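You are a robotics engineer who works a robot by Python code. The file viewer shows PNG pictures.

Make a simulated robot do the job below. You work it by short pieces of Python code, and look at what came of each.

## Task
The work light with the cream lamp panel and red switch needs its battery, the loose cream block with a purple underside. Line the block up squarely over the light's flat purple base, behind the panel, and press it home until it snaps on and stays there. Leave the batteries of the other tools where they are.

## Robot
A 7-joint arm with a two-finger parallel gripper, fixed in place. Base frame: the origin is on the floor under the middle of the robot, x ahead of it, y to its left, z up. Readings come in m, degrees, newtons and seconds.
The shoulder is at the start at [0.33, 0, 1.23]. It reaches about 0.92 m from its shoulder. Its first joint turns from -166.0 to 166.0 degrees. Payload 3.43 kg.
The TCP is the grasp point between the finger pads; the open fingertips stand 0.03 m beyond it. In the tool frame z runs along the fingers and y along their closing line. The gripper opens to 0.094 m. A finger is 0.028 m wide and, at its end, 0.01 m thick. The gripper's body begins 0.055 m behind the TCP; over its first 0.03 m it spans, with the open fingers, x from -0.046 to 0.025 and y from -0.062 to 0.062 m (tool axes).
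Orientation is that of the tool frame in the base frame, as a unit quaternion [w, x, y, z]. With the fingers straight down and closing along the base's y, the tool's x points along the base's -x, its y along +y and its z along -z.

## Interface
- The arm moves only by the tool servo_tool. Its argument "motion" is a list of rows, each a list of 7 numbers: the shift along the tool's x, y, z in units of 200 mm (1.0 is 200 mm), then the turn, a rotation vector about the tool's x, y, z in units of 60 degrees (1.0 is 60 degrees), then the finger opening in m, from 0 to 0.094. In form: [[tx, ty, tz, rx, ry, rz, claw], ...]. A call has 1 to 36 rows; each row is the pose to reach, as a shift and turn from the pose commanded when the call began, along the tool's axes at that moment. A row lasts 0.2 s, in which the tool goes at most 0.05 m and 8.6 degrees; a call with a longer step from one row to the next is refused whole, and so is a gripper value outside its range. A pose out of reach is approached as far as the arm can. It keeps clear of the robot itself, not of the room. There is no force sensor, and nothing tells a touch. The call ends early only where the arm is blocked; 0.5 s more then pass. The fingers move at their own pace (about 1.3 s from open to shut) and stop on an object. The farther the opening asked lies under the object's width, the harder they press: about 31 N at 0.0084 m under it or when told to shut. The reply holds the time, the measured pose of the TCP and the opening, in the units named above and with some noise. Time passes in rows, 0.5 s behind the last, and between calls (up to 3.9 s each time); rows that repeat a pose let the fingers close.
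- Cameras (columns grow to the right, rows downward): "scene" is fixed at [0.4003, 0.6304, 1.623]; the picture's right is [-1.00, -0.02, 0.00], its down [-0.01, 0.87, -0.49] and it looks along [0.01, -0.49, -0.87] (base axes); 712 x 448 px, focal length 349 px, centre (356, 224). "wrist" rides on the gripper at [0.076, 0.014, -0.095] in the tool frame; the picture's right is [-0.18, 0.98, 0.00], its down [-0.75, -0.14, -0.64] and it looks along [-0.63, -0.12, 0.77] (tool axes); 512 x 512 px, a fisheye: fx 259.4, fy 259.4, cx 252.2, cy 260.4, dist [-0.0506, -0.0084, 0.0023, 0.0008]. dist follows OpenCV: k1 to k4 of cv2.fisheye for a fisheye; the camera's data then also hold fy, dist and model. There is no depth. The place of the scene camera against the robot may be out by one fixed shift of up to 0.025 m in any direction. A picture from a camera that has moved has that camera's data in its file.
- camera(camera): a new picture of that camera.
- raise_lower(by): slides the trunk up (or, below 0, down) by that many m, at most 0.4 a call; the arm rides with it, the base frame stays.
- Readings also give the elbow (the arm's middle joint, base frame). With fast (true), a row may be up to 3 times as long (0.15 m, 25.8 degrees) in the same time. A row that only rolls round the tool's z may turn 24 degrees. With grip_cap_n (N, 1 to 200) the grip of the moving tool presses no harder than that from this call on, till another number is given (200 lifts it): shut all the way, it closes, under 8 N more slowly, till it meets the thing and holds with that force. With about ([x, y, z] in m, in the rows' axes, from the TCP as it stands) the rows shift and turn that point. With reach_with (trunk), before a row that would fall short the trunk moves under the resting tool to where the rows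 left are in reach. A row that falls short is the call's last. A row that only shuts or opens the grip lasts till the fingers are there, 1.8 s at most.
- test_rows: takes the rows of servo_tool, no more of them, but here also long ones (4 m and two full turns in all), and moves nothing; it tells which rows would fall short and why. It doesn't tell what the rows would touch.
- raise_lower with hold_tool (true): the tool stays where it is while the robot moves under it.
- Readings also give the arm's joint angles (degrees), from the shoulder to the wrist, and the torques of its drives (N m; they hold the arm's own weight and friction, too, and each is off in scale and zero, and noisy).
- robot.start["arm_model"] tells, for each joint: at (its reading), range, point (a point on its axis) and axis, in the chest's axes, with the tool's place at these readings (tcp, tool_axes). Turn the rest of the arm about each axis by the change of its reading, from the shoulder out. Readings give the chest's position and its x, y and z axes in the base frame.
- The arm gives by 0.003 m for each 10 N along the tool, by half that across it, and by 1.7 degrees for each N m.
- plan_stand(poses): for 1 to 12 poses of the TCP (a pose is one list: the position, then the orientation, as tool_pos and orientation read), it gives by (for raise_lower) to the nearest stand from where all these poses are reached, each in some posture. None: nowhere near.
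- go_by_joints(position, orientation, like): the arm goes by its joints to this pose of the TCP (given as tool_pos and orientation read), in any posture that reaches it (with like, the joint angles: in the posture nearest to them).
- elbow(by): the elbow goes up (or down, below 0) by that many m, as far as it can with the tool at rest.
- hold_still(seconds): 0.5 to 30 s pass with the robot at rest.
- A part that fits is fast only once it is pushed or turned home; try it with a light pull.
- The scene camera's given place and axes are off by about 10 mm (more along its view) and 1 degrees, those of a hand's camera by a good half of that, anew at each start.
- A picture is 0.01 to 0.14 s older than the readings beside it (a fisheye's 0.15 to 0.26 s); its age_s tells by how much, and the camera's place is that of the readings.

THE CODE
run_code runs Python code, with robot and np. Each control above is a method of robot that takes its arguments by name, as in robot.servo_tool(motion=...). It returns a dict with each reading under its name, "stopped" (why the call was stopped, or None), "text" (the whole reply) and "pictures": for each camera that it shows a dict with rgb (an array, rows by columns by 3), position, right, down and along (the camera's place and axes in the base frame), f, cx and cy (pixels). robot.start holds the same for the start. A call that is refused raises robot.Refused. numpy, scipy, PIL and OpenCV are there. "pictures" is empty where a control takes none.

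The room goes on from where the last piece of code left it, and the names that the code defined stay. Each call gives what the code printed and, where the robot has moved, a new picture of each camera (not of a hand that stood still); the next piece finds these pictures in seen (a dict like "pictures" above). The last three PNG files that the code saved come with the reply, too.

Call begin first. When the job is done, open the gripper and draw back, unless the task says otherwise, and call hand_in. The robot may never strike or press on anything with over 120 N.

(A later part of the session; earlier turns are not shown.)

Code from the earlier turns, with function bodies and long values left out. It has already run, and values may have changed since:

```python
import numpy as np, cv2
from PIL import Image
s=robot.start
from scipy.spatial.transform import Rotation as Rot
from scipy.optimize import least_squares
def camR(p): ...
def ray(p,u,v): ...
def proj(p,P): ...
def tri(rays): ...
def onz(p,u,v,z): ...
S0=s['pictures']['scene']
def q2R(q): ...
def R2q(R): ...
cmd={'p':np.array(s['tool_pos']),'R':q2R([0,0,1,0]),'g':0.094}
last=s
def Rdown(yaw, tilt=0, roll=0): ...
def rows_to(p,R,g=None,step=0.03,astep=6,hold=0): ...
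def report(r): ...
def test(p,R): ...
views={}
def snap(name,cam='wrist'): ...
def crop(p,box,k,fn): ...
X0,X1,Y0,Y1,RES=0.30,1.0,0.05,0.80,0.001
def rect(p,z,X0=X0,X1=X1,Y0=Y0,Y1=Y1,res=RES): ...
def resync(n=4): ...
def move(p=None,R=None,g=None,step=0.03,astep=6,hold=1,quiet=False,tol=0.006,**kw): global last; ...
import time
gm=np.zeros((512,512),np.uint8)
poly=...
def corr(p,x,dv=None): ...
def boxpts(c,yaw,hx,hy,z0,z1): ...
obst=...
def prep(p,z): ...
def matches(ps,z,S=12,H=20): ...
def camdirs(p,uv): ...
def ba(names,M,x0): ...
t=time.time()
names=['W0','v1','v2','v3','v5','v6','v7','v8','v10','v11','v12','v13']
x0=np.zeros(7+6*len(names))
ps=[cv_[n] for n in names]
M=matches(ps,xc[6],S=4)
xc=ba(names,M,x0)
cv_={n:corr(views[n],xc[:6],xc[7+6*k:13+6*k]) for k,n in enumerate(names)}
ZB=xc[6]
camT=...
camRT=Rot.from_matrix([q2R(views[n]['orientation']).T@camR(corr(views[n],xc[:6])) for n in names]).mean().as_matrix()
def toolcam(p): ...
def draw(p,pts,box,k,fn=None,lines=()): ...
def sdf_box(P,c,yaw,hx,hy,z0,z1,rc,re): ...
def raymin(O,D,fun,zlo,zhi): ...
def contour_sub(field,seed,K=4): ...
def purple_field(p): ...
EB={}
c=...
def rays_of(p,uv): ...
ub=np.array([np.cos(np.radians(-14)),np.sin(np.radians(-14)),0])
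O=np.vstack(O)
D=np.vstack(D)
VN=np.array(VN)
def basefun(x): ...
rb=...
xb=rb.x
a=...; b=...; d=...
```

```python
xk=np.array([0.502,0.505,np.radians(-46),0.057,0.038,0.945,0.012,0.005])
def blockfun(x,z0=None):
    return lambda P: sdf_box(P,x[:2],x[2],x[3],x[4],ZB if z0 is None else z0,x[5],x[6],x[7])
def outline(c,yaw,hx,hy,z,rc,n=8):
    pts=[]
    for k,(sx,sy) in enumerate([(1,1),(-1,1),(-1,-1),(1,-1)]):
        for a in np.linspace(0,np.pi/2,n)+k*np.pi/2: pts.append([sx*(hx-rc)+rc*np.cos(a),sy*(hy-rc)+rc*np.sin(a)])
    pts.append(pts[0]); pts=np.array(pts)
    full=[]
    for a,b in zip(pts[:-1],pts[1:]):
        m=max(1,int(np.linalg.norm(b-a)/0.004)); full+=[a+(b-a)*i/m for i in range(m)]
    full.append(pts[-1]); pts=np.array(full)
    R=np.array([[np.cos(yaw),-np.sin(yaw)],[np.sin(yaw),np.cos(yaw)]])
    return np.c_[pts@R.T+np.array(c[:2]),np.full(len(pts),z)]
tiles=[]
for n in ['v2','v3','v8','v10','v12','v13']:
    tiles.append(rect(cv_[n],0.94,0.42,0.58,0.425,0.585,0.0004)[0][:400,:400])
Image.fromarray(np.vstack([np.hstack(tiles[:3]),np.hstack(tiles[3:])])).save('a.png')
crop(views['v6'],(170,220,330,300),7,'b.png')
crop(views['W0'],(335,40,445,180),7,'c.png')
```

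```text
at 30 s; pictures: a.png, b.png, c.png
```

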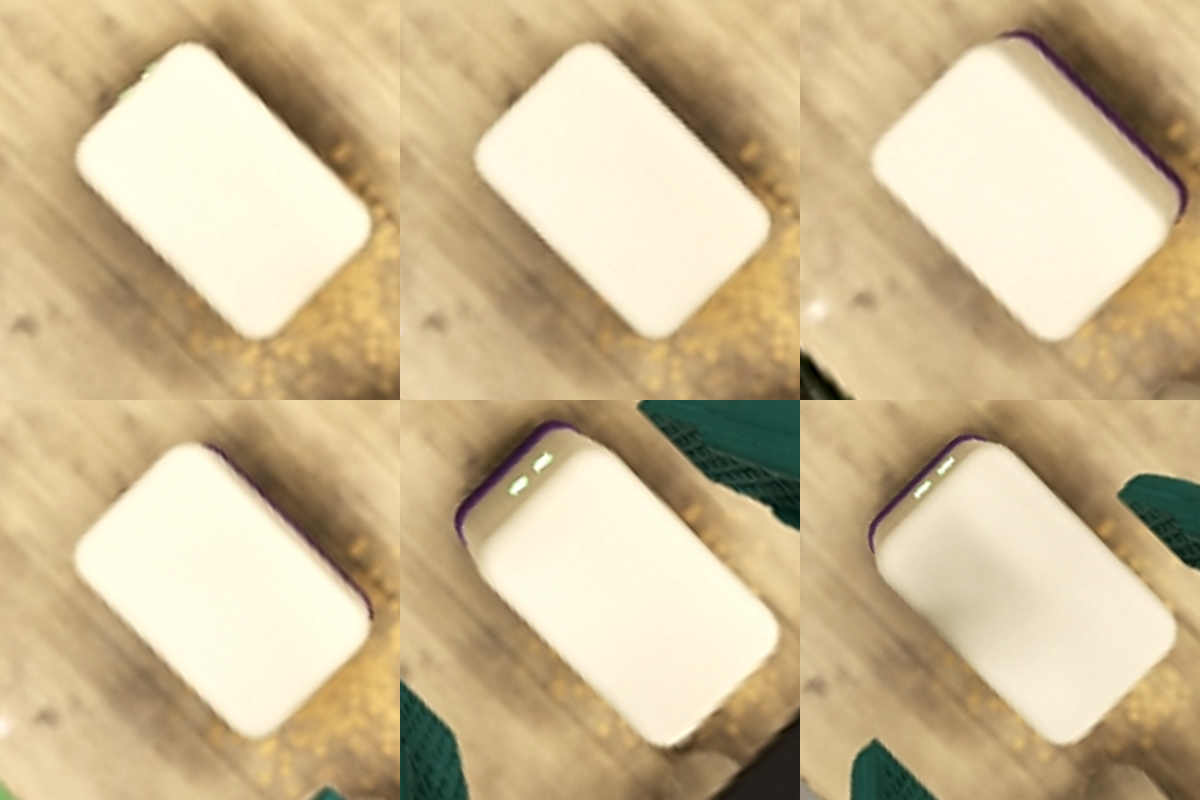

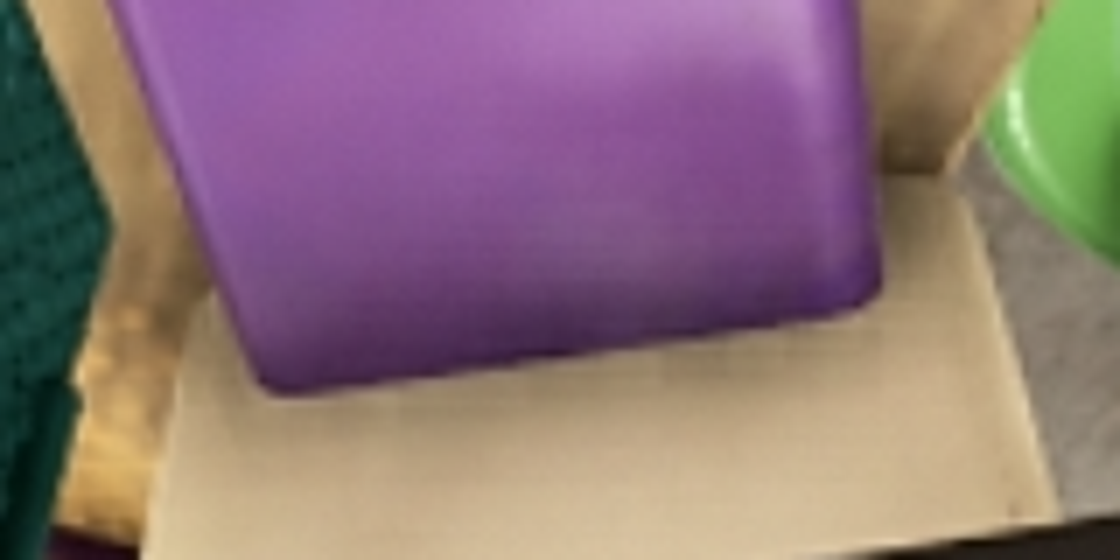

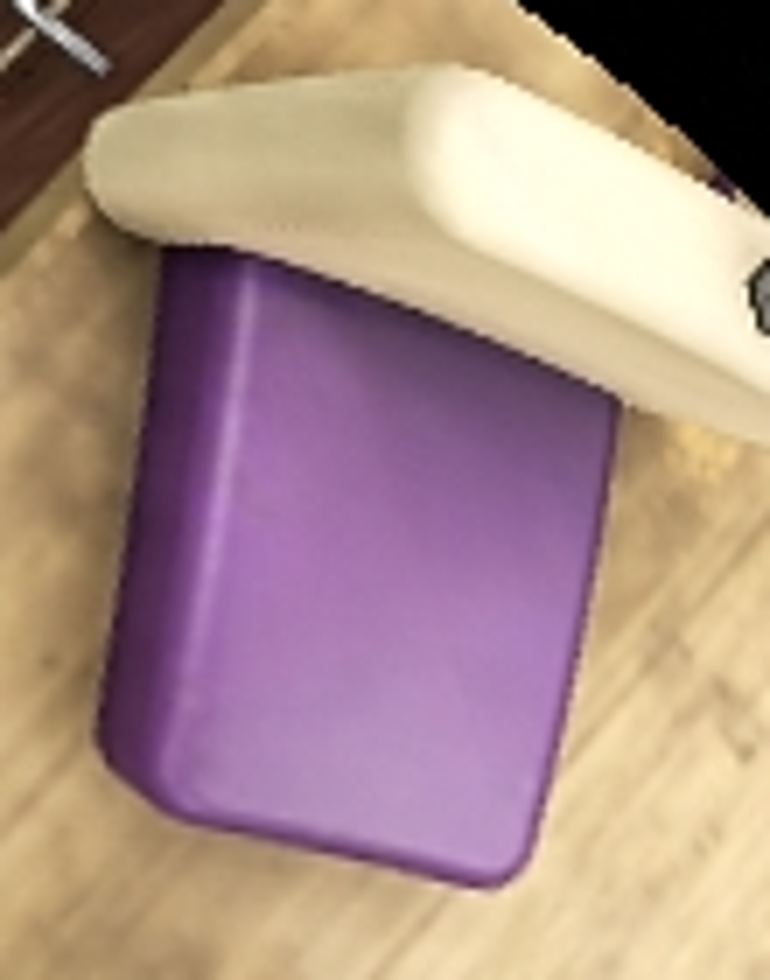

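```python
from scipy.ndimage import map_coordinates
def edge_pts(p,L,c,field,rng=4.0,sign=-1):
    # L: 3D outline; search along image normal for strongest fall of field outward
    uv=proj(p,L); t=np.gradient(uv,axis=0); t/=np.linalg.norm(t,axis=1)[:,None]+1e-9; nrm=np.c_[t[:,1],-t[:,0]]
    cc=proj(p,c)[0]; nrm*=np.sign(((uv-cc)*nrm).sum(1))[:,None]
    ss=np.arange(-rng,rng+0.01,0.25); out=[]
    for u,n in zip(uv,nrm):
        q=u+ss[:,None]*n; f=map_coordinates(field,[q[:,1],q[:,0]],order=3,mode='nearest',prefilter=False)
        g=sign*np.gradient(f); k=np.argmax(g)
        if 0<k<len(ss)-1:
            d=(g[k-1]-g[k+1])/(2*(g[k-1]-2*g[k]+g[k+1])); out.append([*(u+(ss[k]+d*0.25)*n),g[k]*4])
        else: out.append([np.nan]*3)
    return np.array(out)
xk=np.array([0.5095,0.5085,np.radians(-46),0.055,0.0365,0.943,0.012,0.004])
for it in range(3):
    O=[];D=[];VN=[];EK={}
    for n in ['v1','v2','v3','v8','v10','v11','v12','v13']:
        p=cv_[n]; L=outline(xk[:2],xk[2],xk[3]-0.0005,xk[4]-0.0005,xk[5]-0.002,xk[6])
        t=np.gradient(L,axis=0); nr=np.c_[t[:,1],-t[:,0]]; nr/=np.linalg.norm(nr,axis=1)[:,None]
        facing=((p['position'][:2]-L[:,:2])*nr).sum(1)
        e=edge_pts(p,L,[*xk[:2],xk[5]],p['rgb'][...,2].astype(float),rng=5 if it==0 else 2.5)
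        k=(facing<0.0)&np.isfinite(e[:,0])&(e[:,2]>12); e=e[k]
        e=np.array([u for u in e if 0<u[0]<511 and 0<u[1]<511 and gm[int(u[1]),int(u[0])]>0])
        if len(e)==0: continue
        EK[n]=e; o,d=rays_of(p,e[:,:2]); O.append(o);D.append(d);VN+=[n]*len(o)
    O=np.vstack(O);D=np.vstack(D);VN=np.array(VN)
    rk=least_squares(lambda x: np.r_[raymin(O,D,blockfun(x),0.91,0.97)[0],(x[7]-0.005)*0.5],xk,loss='soft_l1',f_scale=0.0003,x_scale=0.001); xk=rk.x
    print(xk,np.degrees(xk[2]))
for n in EK: 
    e=rk.fun[:-1][VN==n]; print(n,len(e),np.median(e).round(5),np.median(np.abs(e)).round(5))
def block_lines(x,z0):
    return [(outline(x[:2],x[2],x[3],x[4],x[5]-0.003,x[6]),(255,0,0)),(outline(x[:2],x[2],x[3]+0.001,x[4]+0.001,z0,x[6]),(0,0,255))]
a=draw(cv_['v12'],[],(210,150,330,300),5,None,block_lines(xk,ZB)); b=draw(cv_['v8'],[],(195,100,315,250),5,None,block_lines(xk,ZB))
Image.fromarray(np.hstack([a,b])).save('a.png')
# switch nut and tip
print(tri([ray(cv_['v1'],585/2,116/2),ray(cv_['v5'],507/2,507/2),ray(cv_['v2'],410/2,495/2)]))
print(tri([ray(cv_['v1'],624/2,114/2),ray(cv_['v5'],483/2,540/2),ray(cv_['v2'],420/2,513/2)]))
```

```text
[ 0.5091  0.5091 -0.7857  0.0544  0.0356  0.9501  0.0128  0.0083] -45.016802771166006
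[ 0.5091  0.5091 -0.7858  0.0543  0.0356  0.9497  0.0128  0.0077] -45.025488454028114
[ 0.5091  0.5091 -0.7859  0.0543  0.0356  0.9497  0.0128  0.0078] -45.02638165801015
v1 18 -1e-05 3e-05
v2 91 6e-05 0.00015
v3 91 0.0 0.00012
v8 61 -5e-05 0.00015
v10 67 -0.00015 0.0002
v11 71 0.00015 0.00021
v12 69 -5e-05 0.00016
v13 70 4e-05 0.00017
(array([0.5546, 0.3381, 1.0482]), [0.0011, 0.0012, 0.0008])
(array([0.5583, 0.3499, 1.0746]), [0.0002, 0.0005, 0.0006])
at 30 s; pictures: a.png
```

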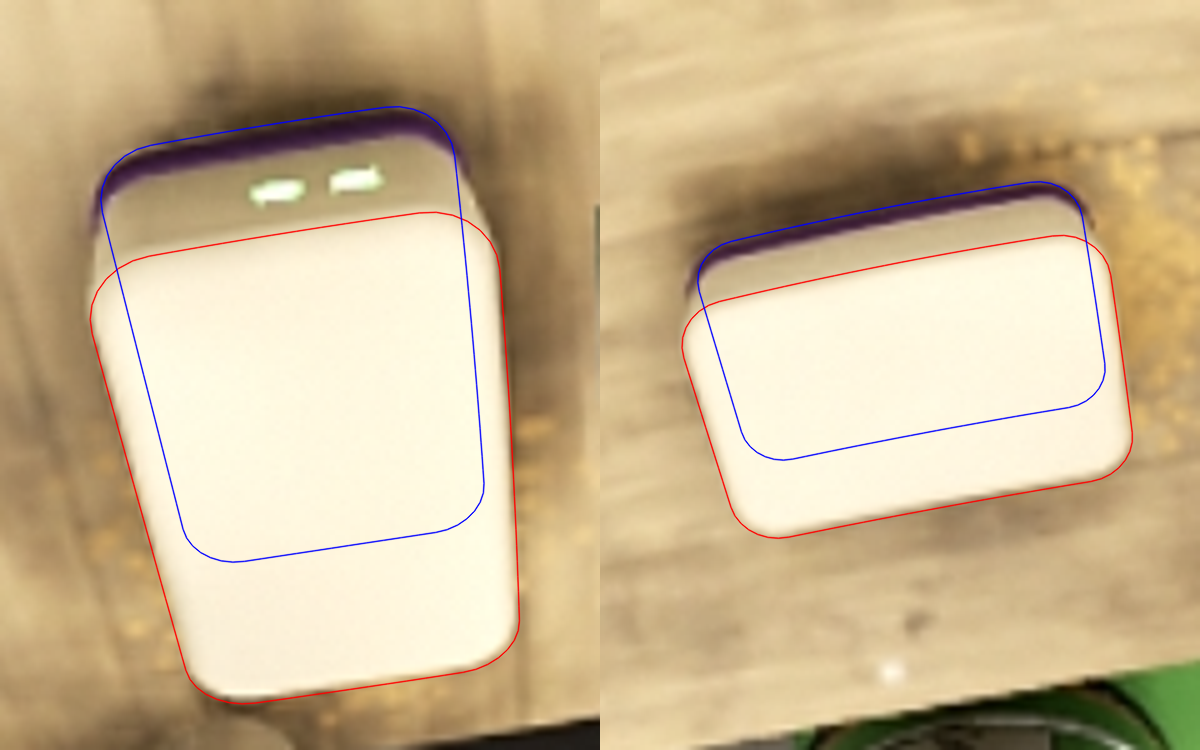

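```python
def tool_from_cam(p):
    R=camR(p)@camRT.T; return np.array(p['position'])-R@camT,R
offs=[]
for n,c in [('v11',[0.49,0.52,1.13]),('v12',[0.455,0.55,1.04]),('v13',[0.495,0.512,1.03])]:
    t,R=tool_from_cam(cv_[n]); offs.append(t-c); print(n,(t-c)*1000,Rot.from_matrix(R@Rdown(-45).T).as_rotvec(degrees=True))
cmd['p']=cmd['p']+np.mean(offs,0)
move([0.5091,0.5091,0.995],Rdown(-45.0),hold=3,step=0.015)
p=corr(snap('g0'),xc[:6]); print(tool_from_cam(p)[0])
draw(p,[],(130,100,400,330),4,'a.png',block_lines(xk,ZB))
```

```text
v11 [-1.6665  0.3496  1.3426] [-0.1046 -0.0251  0.2056]
v12 [-1.7691  0.99    0.4699] [-0.1204 -0.0645 -0.0215]
v13 [-4.3956  1.5729  0.6437] [-0.0501 -0.0687  0.0972]
t 31.0 pos [0.51, 0.5081, 0.9955] dpos(mm) [ 0.9 -1.   0.5] drot [-0.04 -0.11  0.18] grip 0.0939 stopped None
   q [-27.8, 85.7, -87.4, 81.1, -94.7, 91.9, -26.4] tau [-1.26, 21.59, 8.96, 0.95, 0.88, -0.19, -0.3] elbow [0.6419, 0.2093, 1.1942]
[0.5087 0.5084 0.996 ]
at 31 s; pictures: scene, wrist, a.png
```

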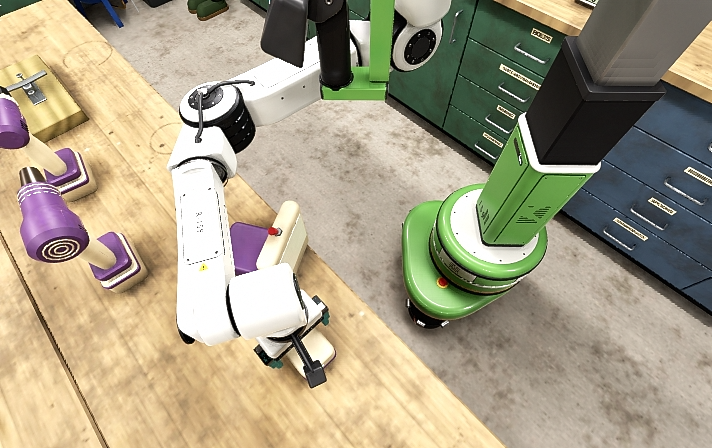

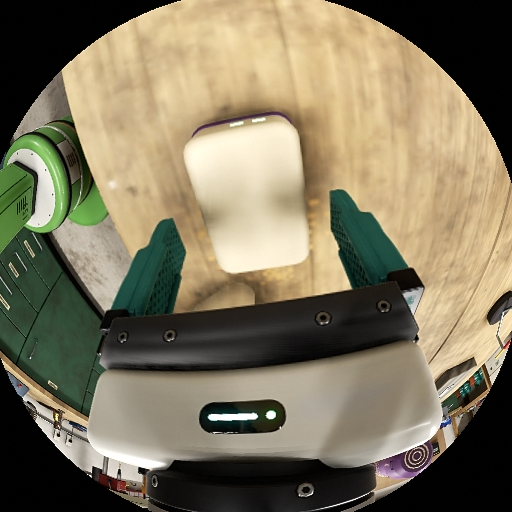

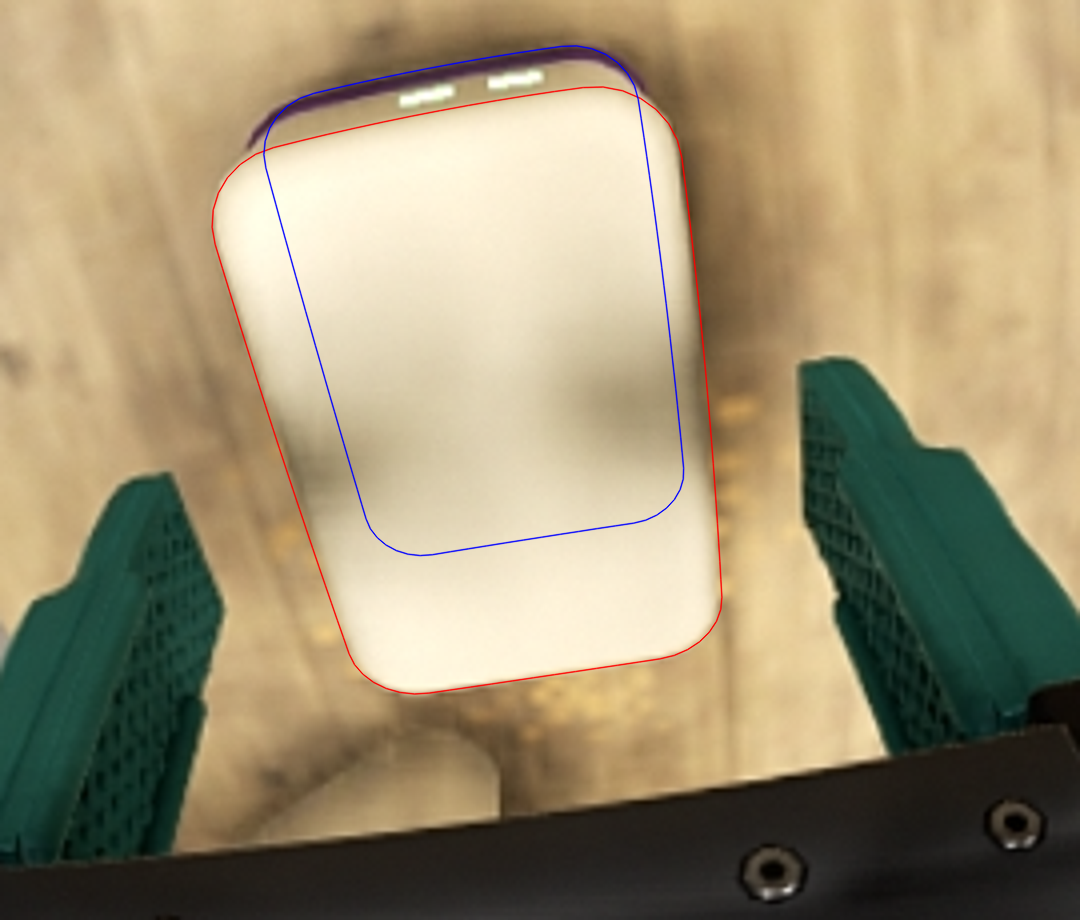

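```python
am=s['arm_model']
def fk(r):
    q=np.radians(np.array(r['joint angles'])-am['at']); R=np.eye(3); t=np.zeros(3); pts=[];axs=[]
    C=np.array(r['chest position']); A=np.array(r['chest axes']).T
    for i in range(7):
        pt=np.array(am['point'][i]);ax=np.array(am['axis'][i]); pts.append(C+A@(R@pt+t)); axs.append(A@R@ax)
        Ri=Rot.from_rotvec(ax/np.linalg.norm(ax)*q[i]).as_matrix(); t=t+R@(pt-Ri@pt); R=R@Ri
    pts.append(C+A@(R@np.array(am['tcp'])+t)); return np.array(pts),np.array(axs)
print(fk(last)[0]); print(last['text'])
r=robot.elbow(by=0.08); print(r['text']); print(fk(r)[0])
```

```text
[[0.33   0.0004 1.3178]
 [0.33   0.0005 1.2178]
 [0.4282 0.0522 1.2095]
 [0.64   0.2062 1.1917]
 [0.6415 0.3179 1.1921]
 [0.5086 0.509  1.1994]
 [0.5086 0.5089 1.1294]
 [0.5088 0.5089 0.9944]]
clock: 31.0
tool_pos: [0.51, 0.5081, 0.9955]
orientation: [0.001, 0.381, 0.924, 0.0]
grip_width: 0.0939
joint angles: [-27.8, 85.7, -87.4, 81.1, -94.7, 91.9, -26.4]
joint torques: [-1.26, 21.59, 8.96, 0.95, 0.88, -0.19, -0.3]
elbow: [0.6419, 0.2093, 1.1942]
joints allow a turn about the tool's z of: [200.0, -140.0]
trunk travel left (down, up): [-0.414, 0.196]
chest position: [0.3303, 0.0004, 1.2175]
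chest axes: [[1.0, 0.0, -0.0002], [0.0, 1.0, -0.0001], [0.0002, 0.0001, 1.0]]
clock: 32.2
tool_pos: [0.5097, 0.5091, 0.9958]
orientation: [0.001, 0.383, 0.924, 0.0]
grip_width: 0.0939
joint angles: [-28.9, 97.5, -103.7, 81.2, -80.4, 77.8, -26.9]
joint torques: [-1.12, 21.37, 8.48, -1.88, 0.73, -0.35, -0.33]
elbow: [0.6368, 0.21, 1.2662]
trunk travel left (down, up): [-0.414, 0.196]
chest position: [0.3293, 0.0003, 1.2251]
chest axes: [[1.0, 0.0, -0.0002], [0.0, 1.0, -0.0002], [0.0002, 0.0002, 1.0]]
[[0.329  0.0003 1.3254]
 [0.329  0.0004 1.2254]
 [0.4256 0.0537 1.2399]
 [0.6345 0.2106 1.265 ]
 [0.6371 0.3211 1.2488]
 [0.5076 0.5087 1.2012]
 [0.5078 0.5087 1.1312]
 [0.5081 0.5086 0.9962]]
at 32 s; pictures: scene, wrist
```

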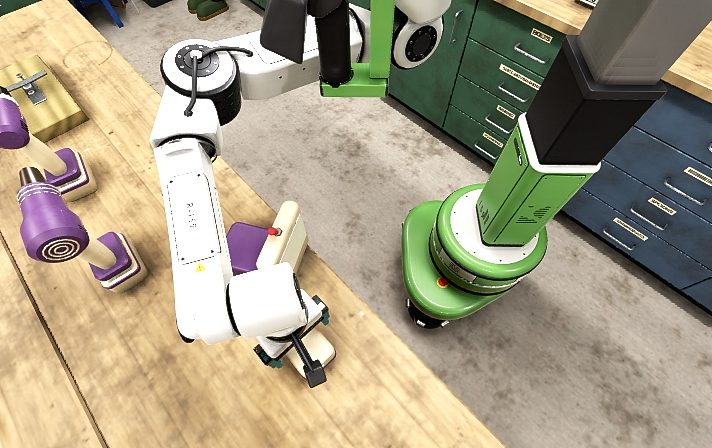

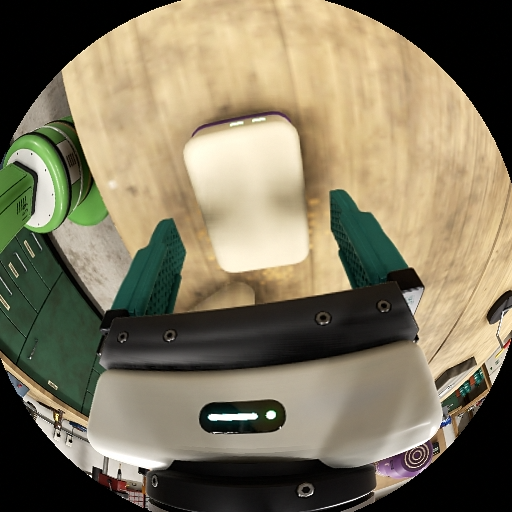

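```python
move([0.5091,0.5091,0.946],Rdown(-45.0),hold=2,step=0.01)
p=corr(snap('g1'),xc[:6]); print(tool_from_cam(p)[0])
a=draw(p,[],(120,80,400,330),3,None,block_lines(xk,ZB))
move(g=0.078,hold=2)
move(g=0.0,hold=6)
p=corr(snap('g2'),xc[:6]); print(tool_from_cam(p)[0])
b=draw(p,[],(120,80,400,330),3,None,block_lines(xk,ZB))
Image.fromarray(a).save('a.png');Image.fromarray(b).save('b.png')
```

```text
t 33.7 pos [0.5105, 0.508, 0.9456] dpos(mm) [ 1.4 -1.1 -0.4] drot [-0.04 -0.11 -0.03] grip 0.0939 stopped None
   q [-29.6, 93.3, -106.5, 79.9, -83.7, 74.4, -26.9] tau [-1.37, 21.84, 8.94, -0.75, 0.77, -0.3, -0.29] elbow [0.6362, 0.2136, 1.2356]
[0.5102 0.5085 0.9464]
t 34.9 pos [0.5099, 0.5088, 0.9468] dpos(mm) [ 0.8 -0.3  0.8] drot [-0.04 -0.11 -0.03] grip 0.0779 stopped None
   q [-29.6, 93.3, -106.5, 79.8, -83.6, 74.5, -26.9] tau [-1.14, 21.98, 9.19, -0.82, 0.87, -0.29, -0.23] elbow [0.6362, 0.2136, 1.2356]
t 36.9 pos [0.5098, 0.5092, 0.9464] dpos(mm) [0.7 0.1 0.4] drot [-0.04 -0.11 -0.03] grip 0.0766 stopped None
   q [-29.7, 93.3, -106.5, 79.7, -83.6, 74.5, -26.9] tau [-0.24, 20.96, 8.57, -1.44, 0.76, -0.31, -0.4] elbow [0.6344, 0.2156, 1.2356]
[0.5106 0.5086 0.9466]
at 37 s; pictures: scene, wrist, a.png, b.png
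```

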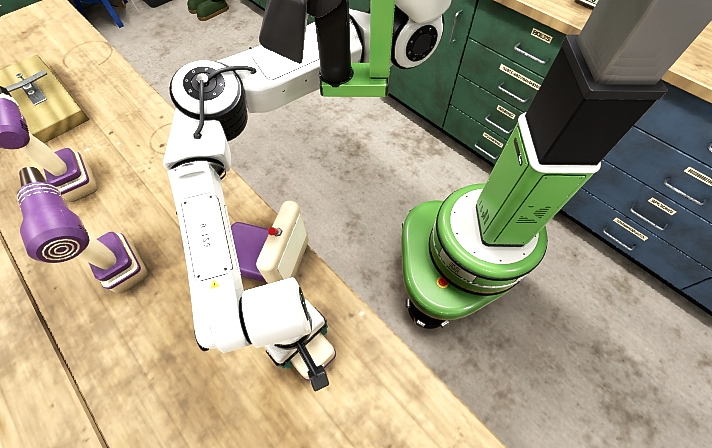

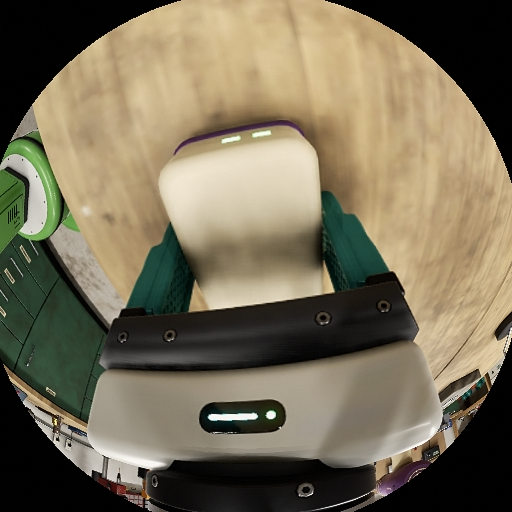

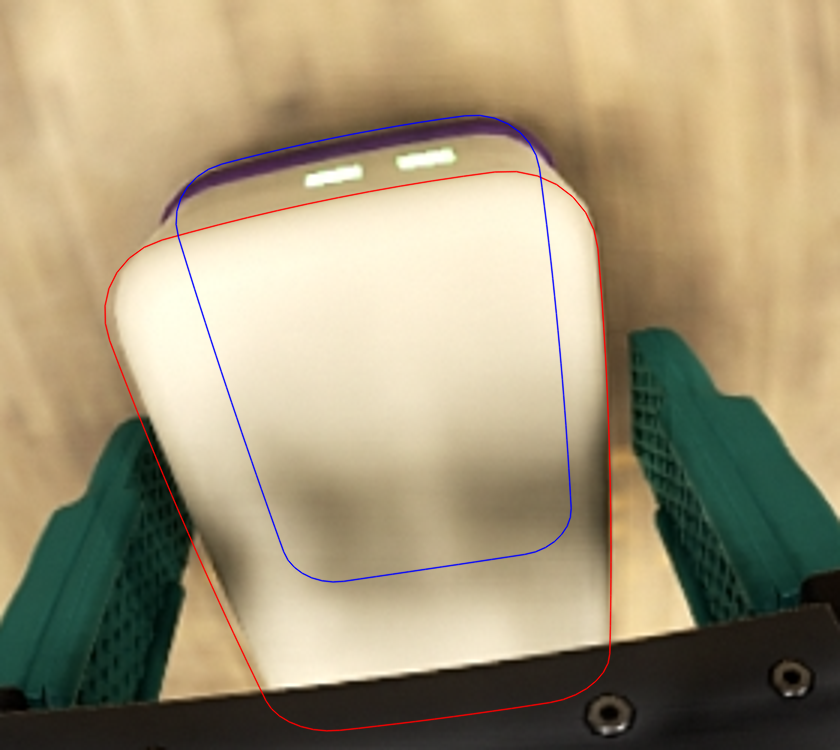

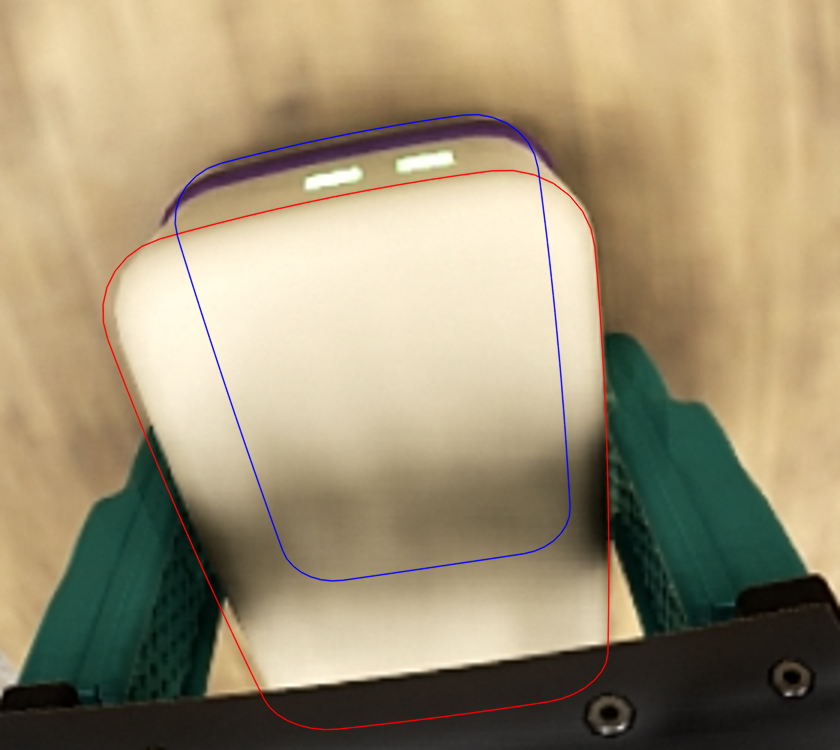

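```python
move([0.5091,0.5091,0.966],hold=2,step=0.005)
p=snap('g3')
a=np.array(Image.fromarray(views['g2']['rgb']).crop((140,100,380,320)).resize((720,660),Image.BICUBIC))
b=np.array(Image.fromarray(p['rgb']).crop((140,100,380,320)).resize((720,660),Image.BICUBIC))
Image.fromarray(np.hstack([a,b])).save('a.png')
crop(views['v7'],(50,25,180,145),8,'b.png')
```

```text
t 38.4 pos [0.5096, 0.5081, 0.9672] dpos(mm) [ 0.5 -1.   1.2] drot [-0.11  0.04 -0.03] grip 0.0766 stopped None
   q [-29.3, 95.0, -105.3, 80.5, -82.3, 76.0, -26.9] tau [-0.72, 22.65, 10.42, -1.99, 1.01, -0.25, -0.32] elbow [0.6325, 0.214, 1.2456]
at 38 s; pictures: scene, wrist, a.png, b.png
```

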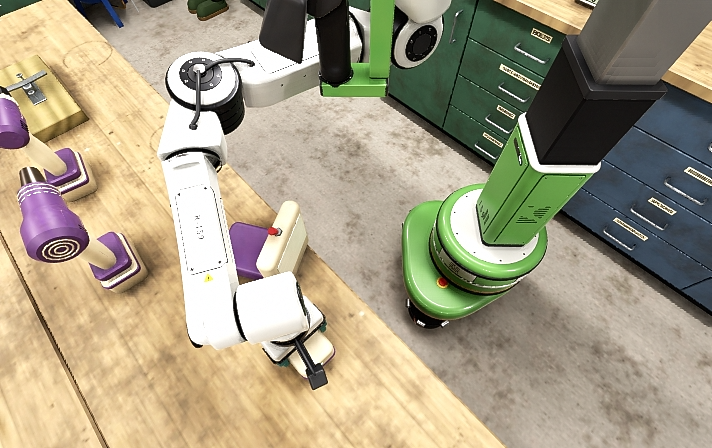

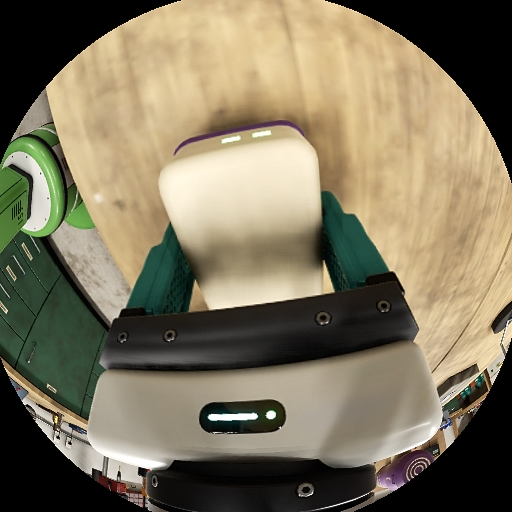

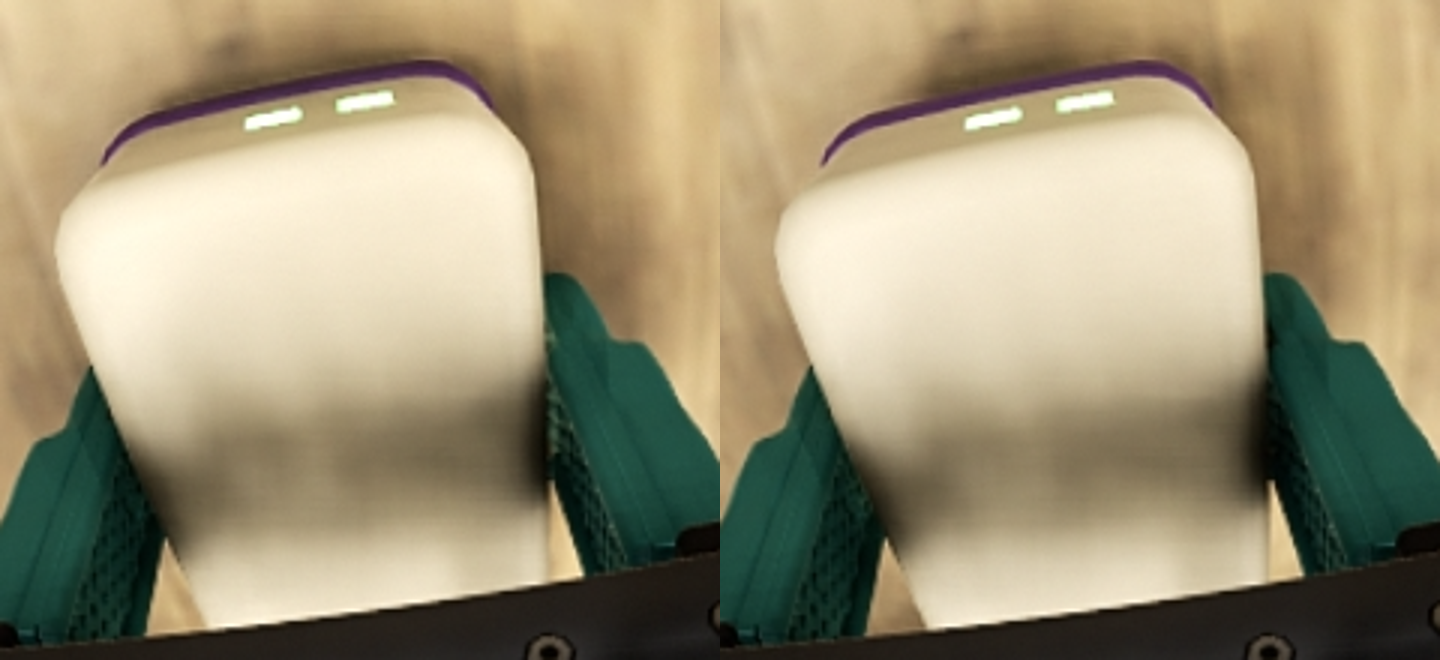

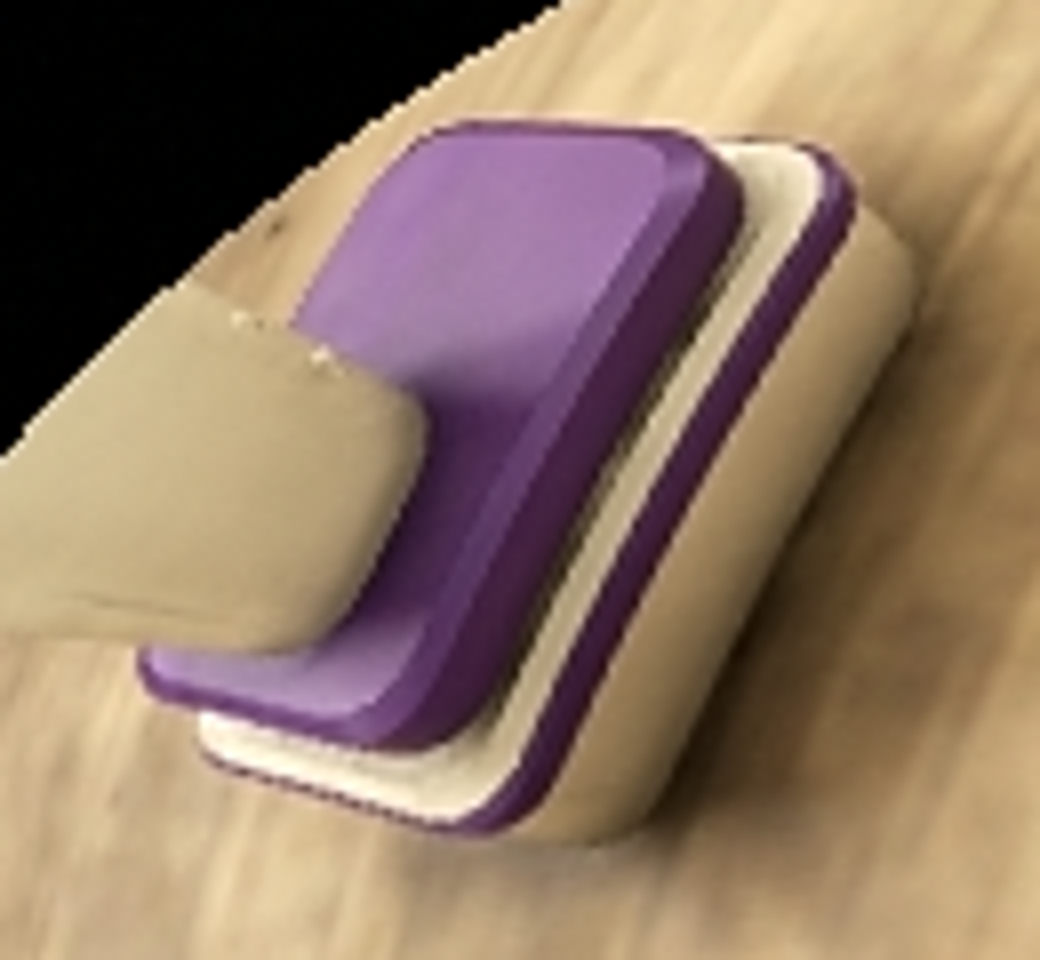

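```python
ub=np.array([np.cos(xb[2]),np.sin(xb[2]),0]); vb=np.array([-ub[1],ub[0],0]); YB=np.degrees(xb[2])-180
CB=np.array([xb[0],xb[1],0])-0.0675*ub; print(CB,YB)
move([0.5091,0.5091,1.17],step=0.02,hold=0)
move([0.58,0.43,1.17],Rdown(-120),step=0.02,astep=5,hold=0)
move(CB+0.01*ub+[0,0,1.17],Rdown(YB),step=0.02,astep=5,hold=3)
p=corr(snap('h0'),xc[:6])
def base_lines():
    c=np.array([xb[0],xb[1],0])-0.0675*ub
    return [(outline(c,xb[2],0.0675,xb[3],xb[4]-0.005,xb[5]),(0,255,0))]
draw(p,[],(100,40,420,330),3,'a.png',base_lines())
```

```text
[0.6374 0.318  0.    ] -193.6874466578426
t 41.1 pos [0.509, 0.5088, 1.17] dpos(mm) [-0.1 -0.3  0. ] drot [ 0.04  0.11 -0.03] grip 0.0 stopped None
   q [-28.5, 105.0, -85.8, 76.0, -76.3, 97.4, -29.1] tau [-0.65, 21.25, 8.28, -2.43, 0.87, -0.22, -0.35] elbow [0.6313, 0.2037, 1.3244]
t 44.5 pos [0.5811, 0.4299, 1.1721] dpos(mm) [ 1.1 -0.1  2.1] drot [0.26 0.02 0.  ] grip 0.0 stopped None
   q [-12.2, 109.5, -88.5, 86.6, -70.7, 92.5, 39.4] tau [-1.03, 19.39, 8.47, -2.67, 0.86, -0.2, -0.3] elbow [0.6643, 0.1119, 1.3501]
t 48.2 pos [0.6488, 0.3151, 1.1701] dpos(mm) [ 1.7 -0.6  0.1] drot [ 0.21 -0.14  0.25] grip 0.0 stopped None
   q [8.5, 110.3, -85.8, 97.7, -69.4, 91.0, 103.6] tau [-1.54, 17.87, 8.77, -3.11, 0.83, -0.18, -0.31] elbow [0.6799, -0.0133, 1.3562]
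at 48 s; pictures: scene, wrist, a.png
```

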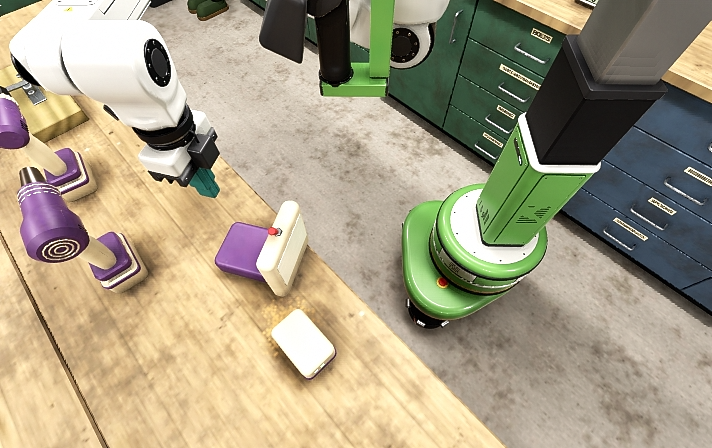

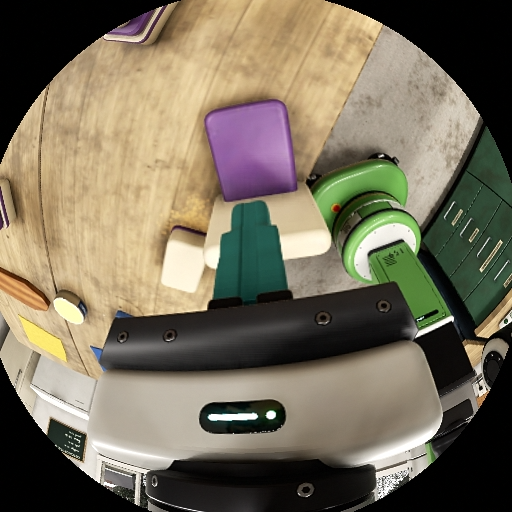

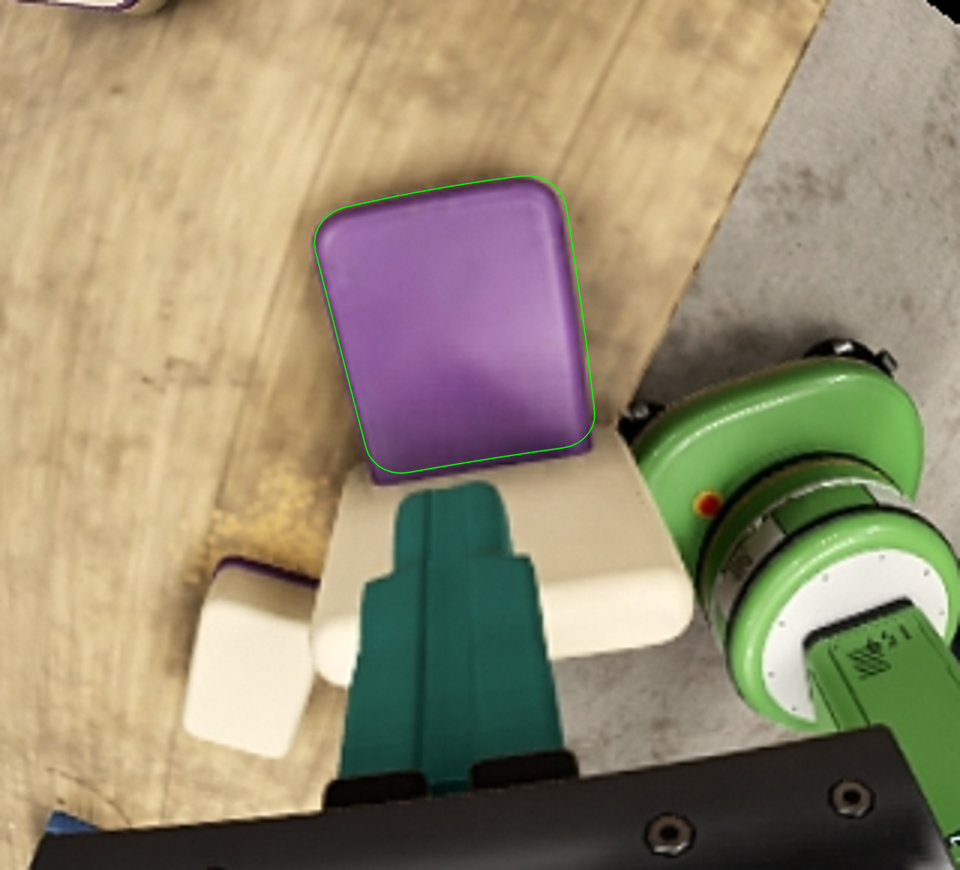

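```python
_mv=move
def move(*a,**k):
    r=_mv(*a,**k)
    if HOLD and not(HOLD[0]<r['grip_width']<HOLD[1]): raise RuntimeError('grip changed %s'%r['grip_width'])
    return r
HOLD=None
S1=snap('S1','scene')
Image.fromarray(np.hstack([np.array(Image.fromarray(x['rgb']).crop((190,180,370,400)).resize((720,880),Image.BICUBIC)) for x in (S0,S1)])).save('a.png')
move(g=0.094,hold=0)
for P,R in [([0.62,0.52,1.02],Rdown(-170,-30)),([0.60,0.55,1.02],Rdown(-150,-25)),([0.58,0.58,1.0],Rdown(-135,-25)),([0.58,0.58,1.0],Rdown(-135,0)),([0.43,0.58,1.0],Rdown(-45,0)),([0.43,0.58,1.0],Rdown(-45,-20))]:
    print(P,robot.test_rows(motion=rows_to(P,R))['text'])
```

```text
t 50.0 pos [0.6483, 0.3152, 1.17] dpos(mm) [ 1.2 -0.5  0. ] drot [ 0.1  -0.13  0.36] grip 0.0941 stopped None
   q [8.5, 110.3, -85.9, 97.7, -69.4, 91.0, 103.6] tau [-0.77, 18.23, 8.32, -3.37, 0.81, -0.23, -0.25] elbow [0.6803, -0.0143, 1.3582]
[0.62, 0.52, 1.02] every row is in reach
[0.6, 0.55, 1.02] would fall short: row 10 (row 10: the arm would meet the robot's body; short by 0.018 m and 3.0 degrees; another posture of the arm reaches the last pose; with reach_with the robot looks for a place from which the rows are in reach)
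[0.58, 0.58, 1.0] would fall short: row 10, 11 (row 10: the arm would meet the robot's body; short by 0.03 m and 6.0 degrees; another posture of the arm reaches the last pose; with reach_with the robot looks for a place from which the rows are in reach)
[0.58, 0.58, 1.0] every row is in reach
[0.43, 0.58, 1.0] every row is in reach
[0.43, 0.58, 1.0] would fall short: row 17, 19, 20, 21, 22, 23, 24, 25 (row 17: the arm would meet the robot's body; short by 0.007 m and 3.0 degrees; another posture of the arm reaches the last pose; with reach_with the robot looks for a place from which the rows are in reach)
at 50 s; pictures: scene, wrist, a.png
```

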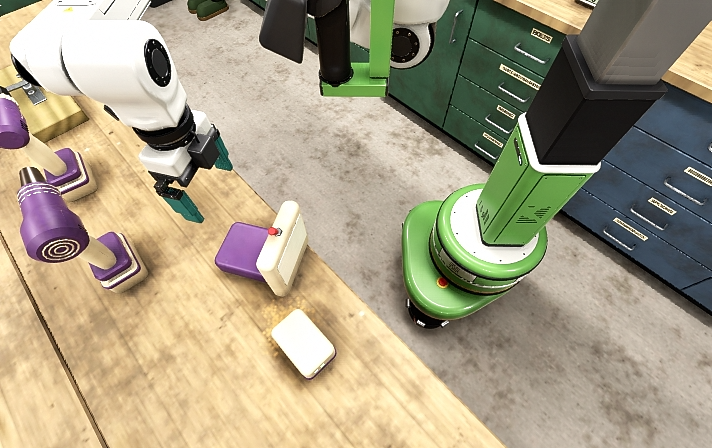

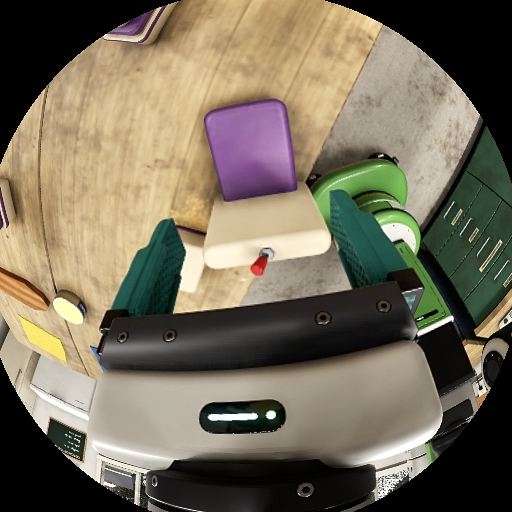

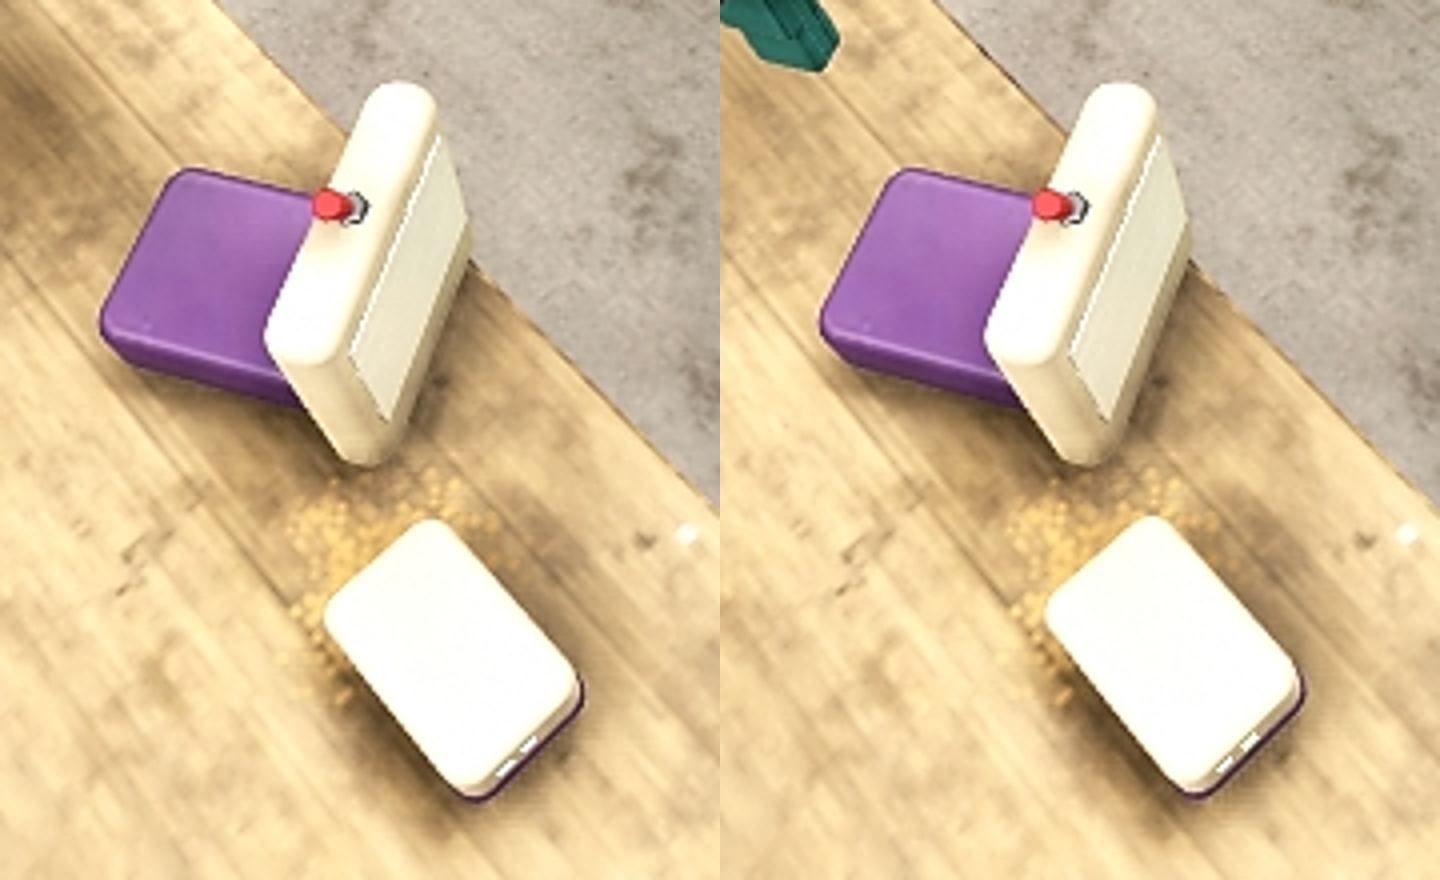

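```python
print('drill head rear',tri([ray(S0,58,248),ray(cv_['W0'],925/2,615/2)]))
move([0.585,0.555,1.17],Rdown(-145),hold=0)
move([0.585,0.555,0.99],Rdown(-145),hold=3,step=0.02); p=snap('s1'); print(fk(last)[0])
crop(p,(130,130,390,330),4,'a.png')
```

```text
drill head rear (array([0.8737, 0.4014, 1.119 ]), [0.0041, 0.0041])
t 52.3 pos [0.5857, 0.5546, 1.1709] dpos(mm) [ 0.7 -0.4  0.9] drot [-0.25  0.04  0.17] grip 0.0941 stopped None
   q [-34.0, 103.2, -86.4, 53.7, -81.2, 100.8, 53.8] tau [-0.68, 24.04, 7.09, -1.05, 0.74, -0.36, -0.32] elbow [0.6089, 0.2333, 1.311]
t 54.8 pos [0.5868, 0.5554, 0.9907] dpos(mm) [1.8 0.4 0.7] drot [0.   0.   0.17] grip 0.0941 stopped None
   q [-32.0, 89.2, -93.8, 60.0, -88.7, 86.4, 56.9] tau [-1.38, 23.75, 7.56, 0.21, 0.76, -0.28, -0.36] elbow [0.6281, 0.2292, 1.2136]
[[0.3295 0.     1.3234]
 [0.3295 0.0001 1.2234]
 [0.4239 0.059  1.2218]
 [0.6243 0.2283 1.2157]
 [0.6581 0.3347 1.2096]
 [0.5858 0.5556 1.1953]
 [0.5857 0.5554 1.1253]
 [0.5854 0.5551 0.9903]]
at 55 s; pictures: scene, wrist, a.png
```

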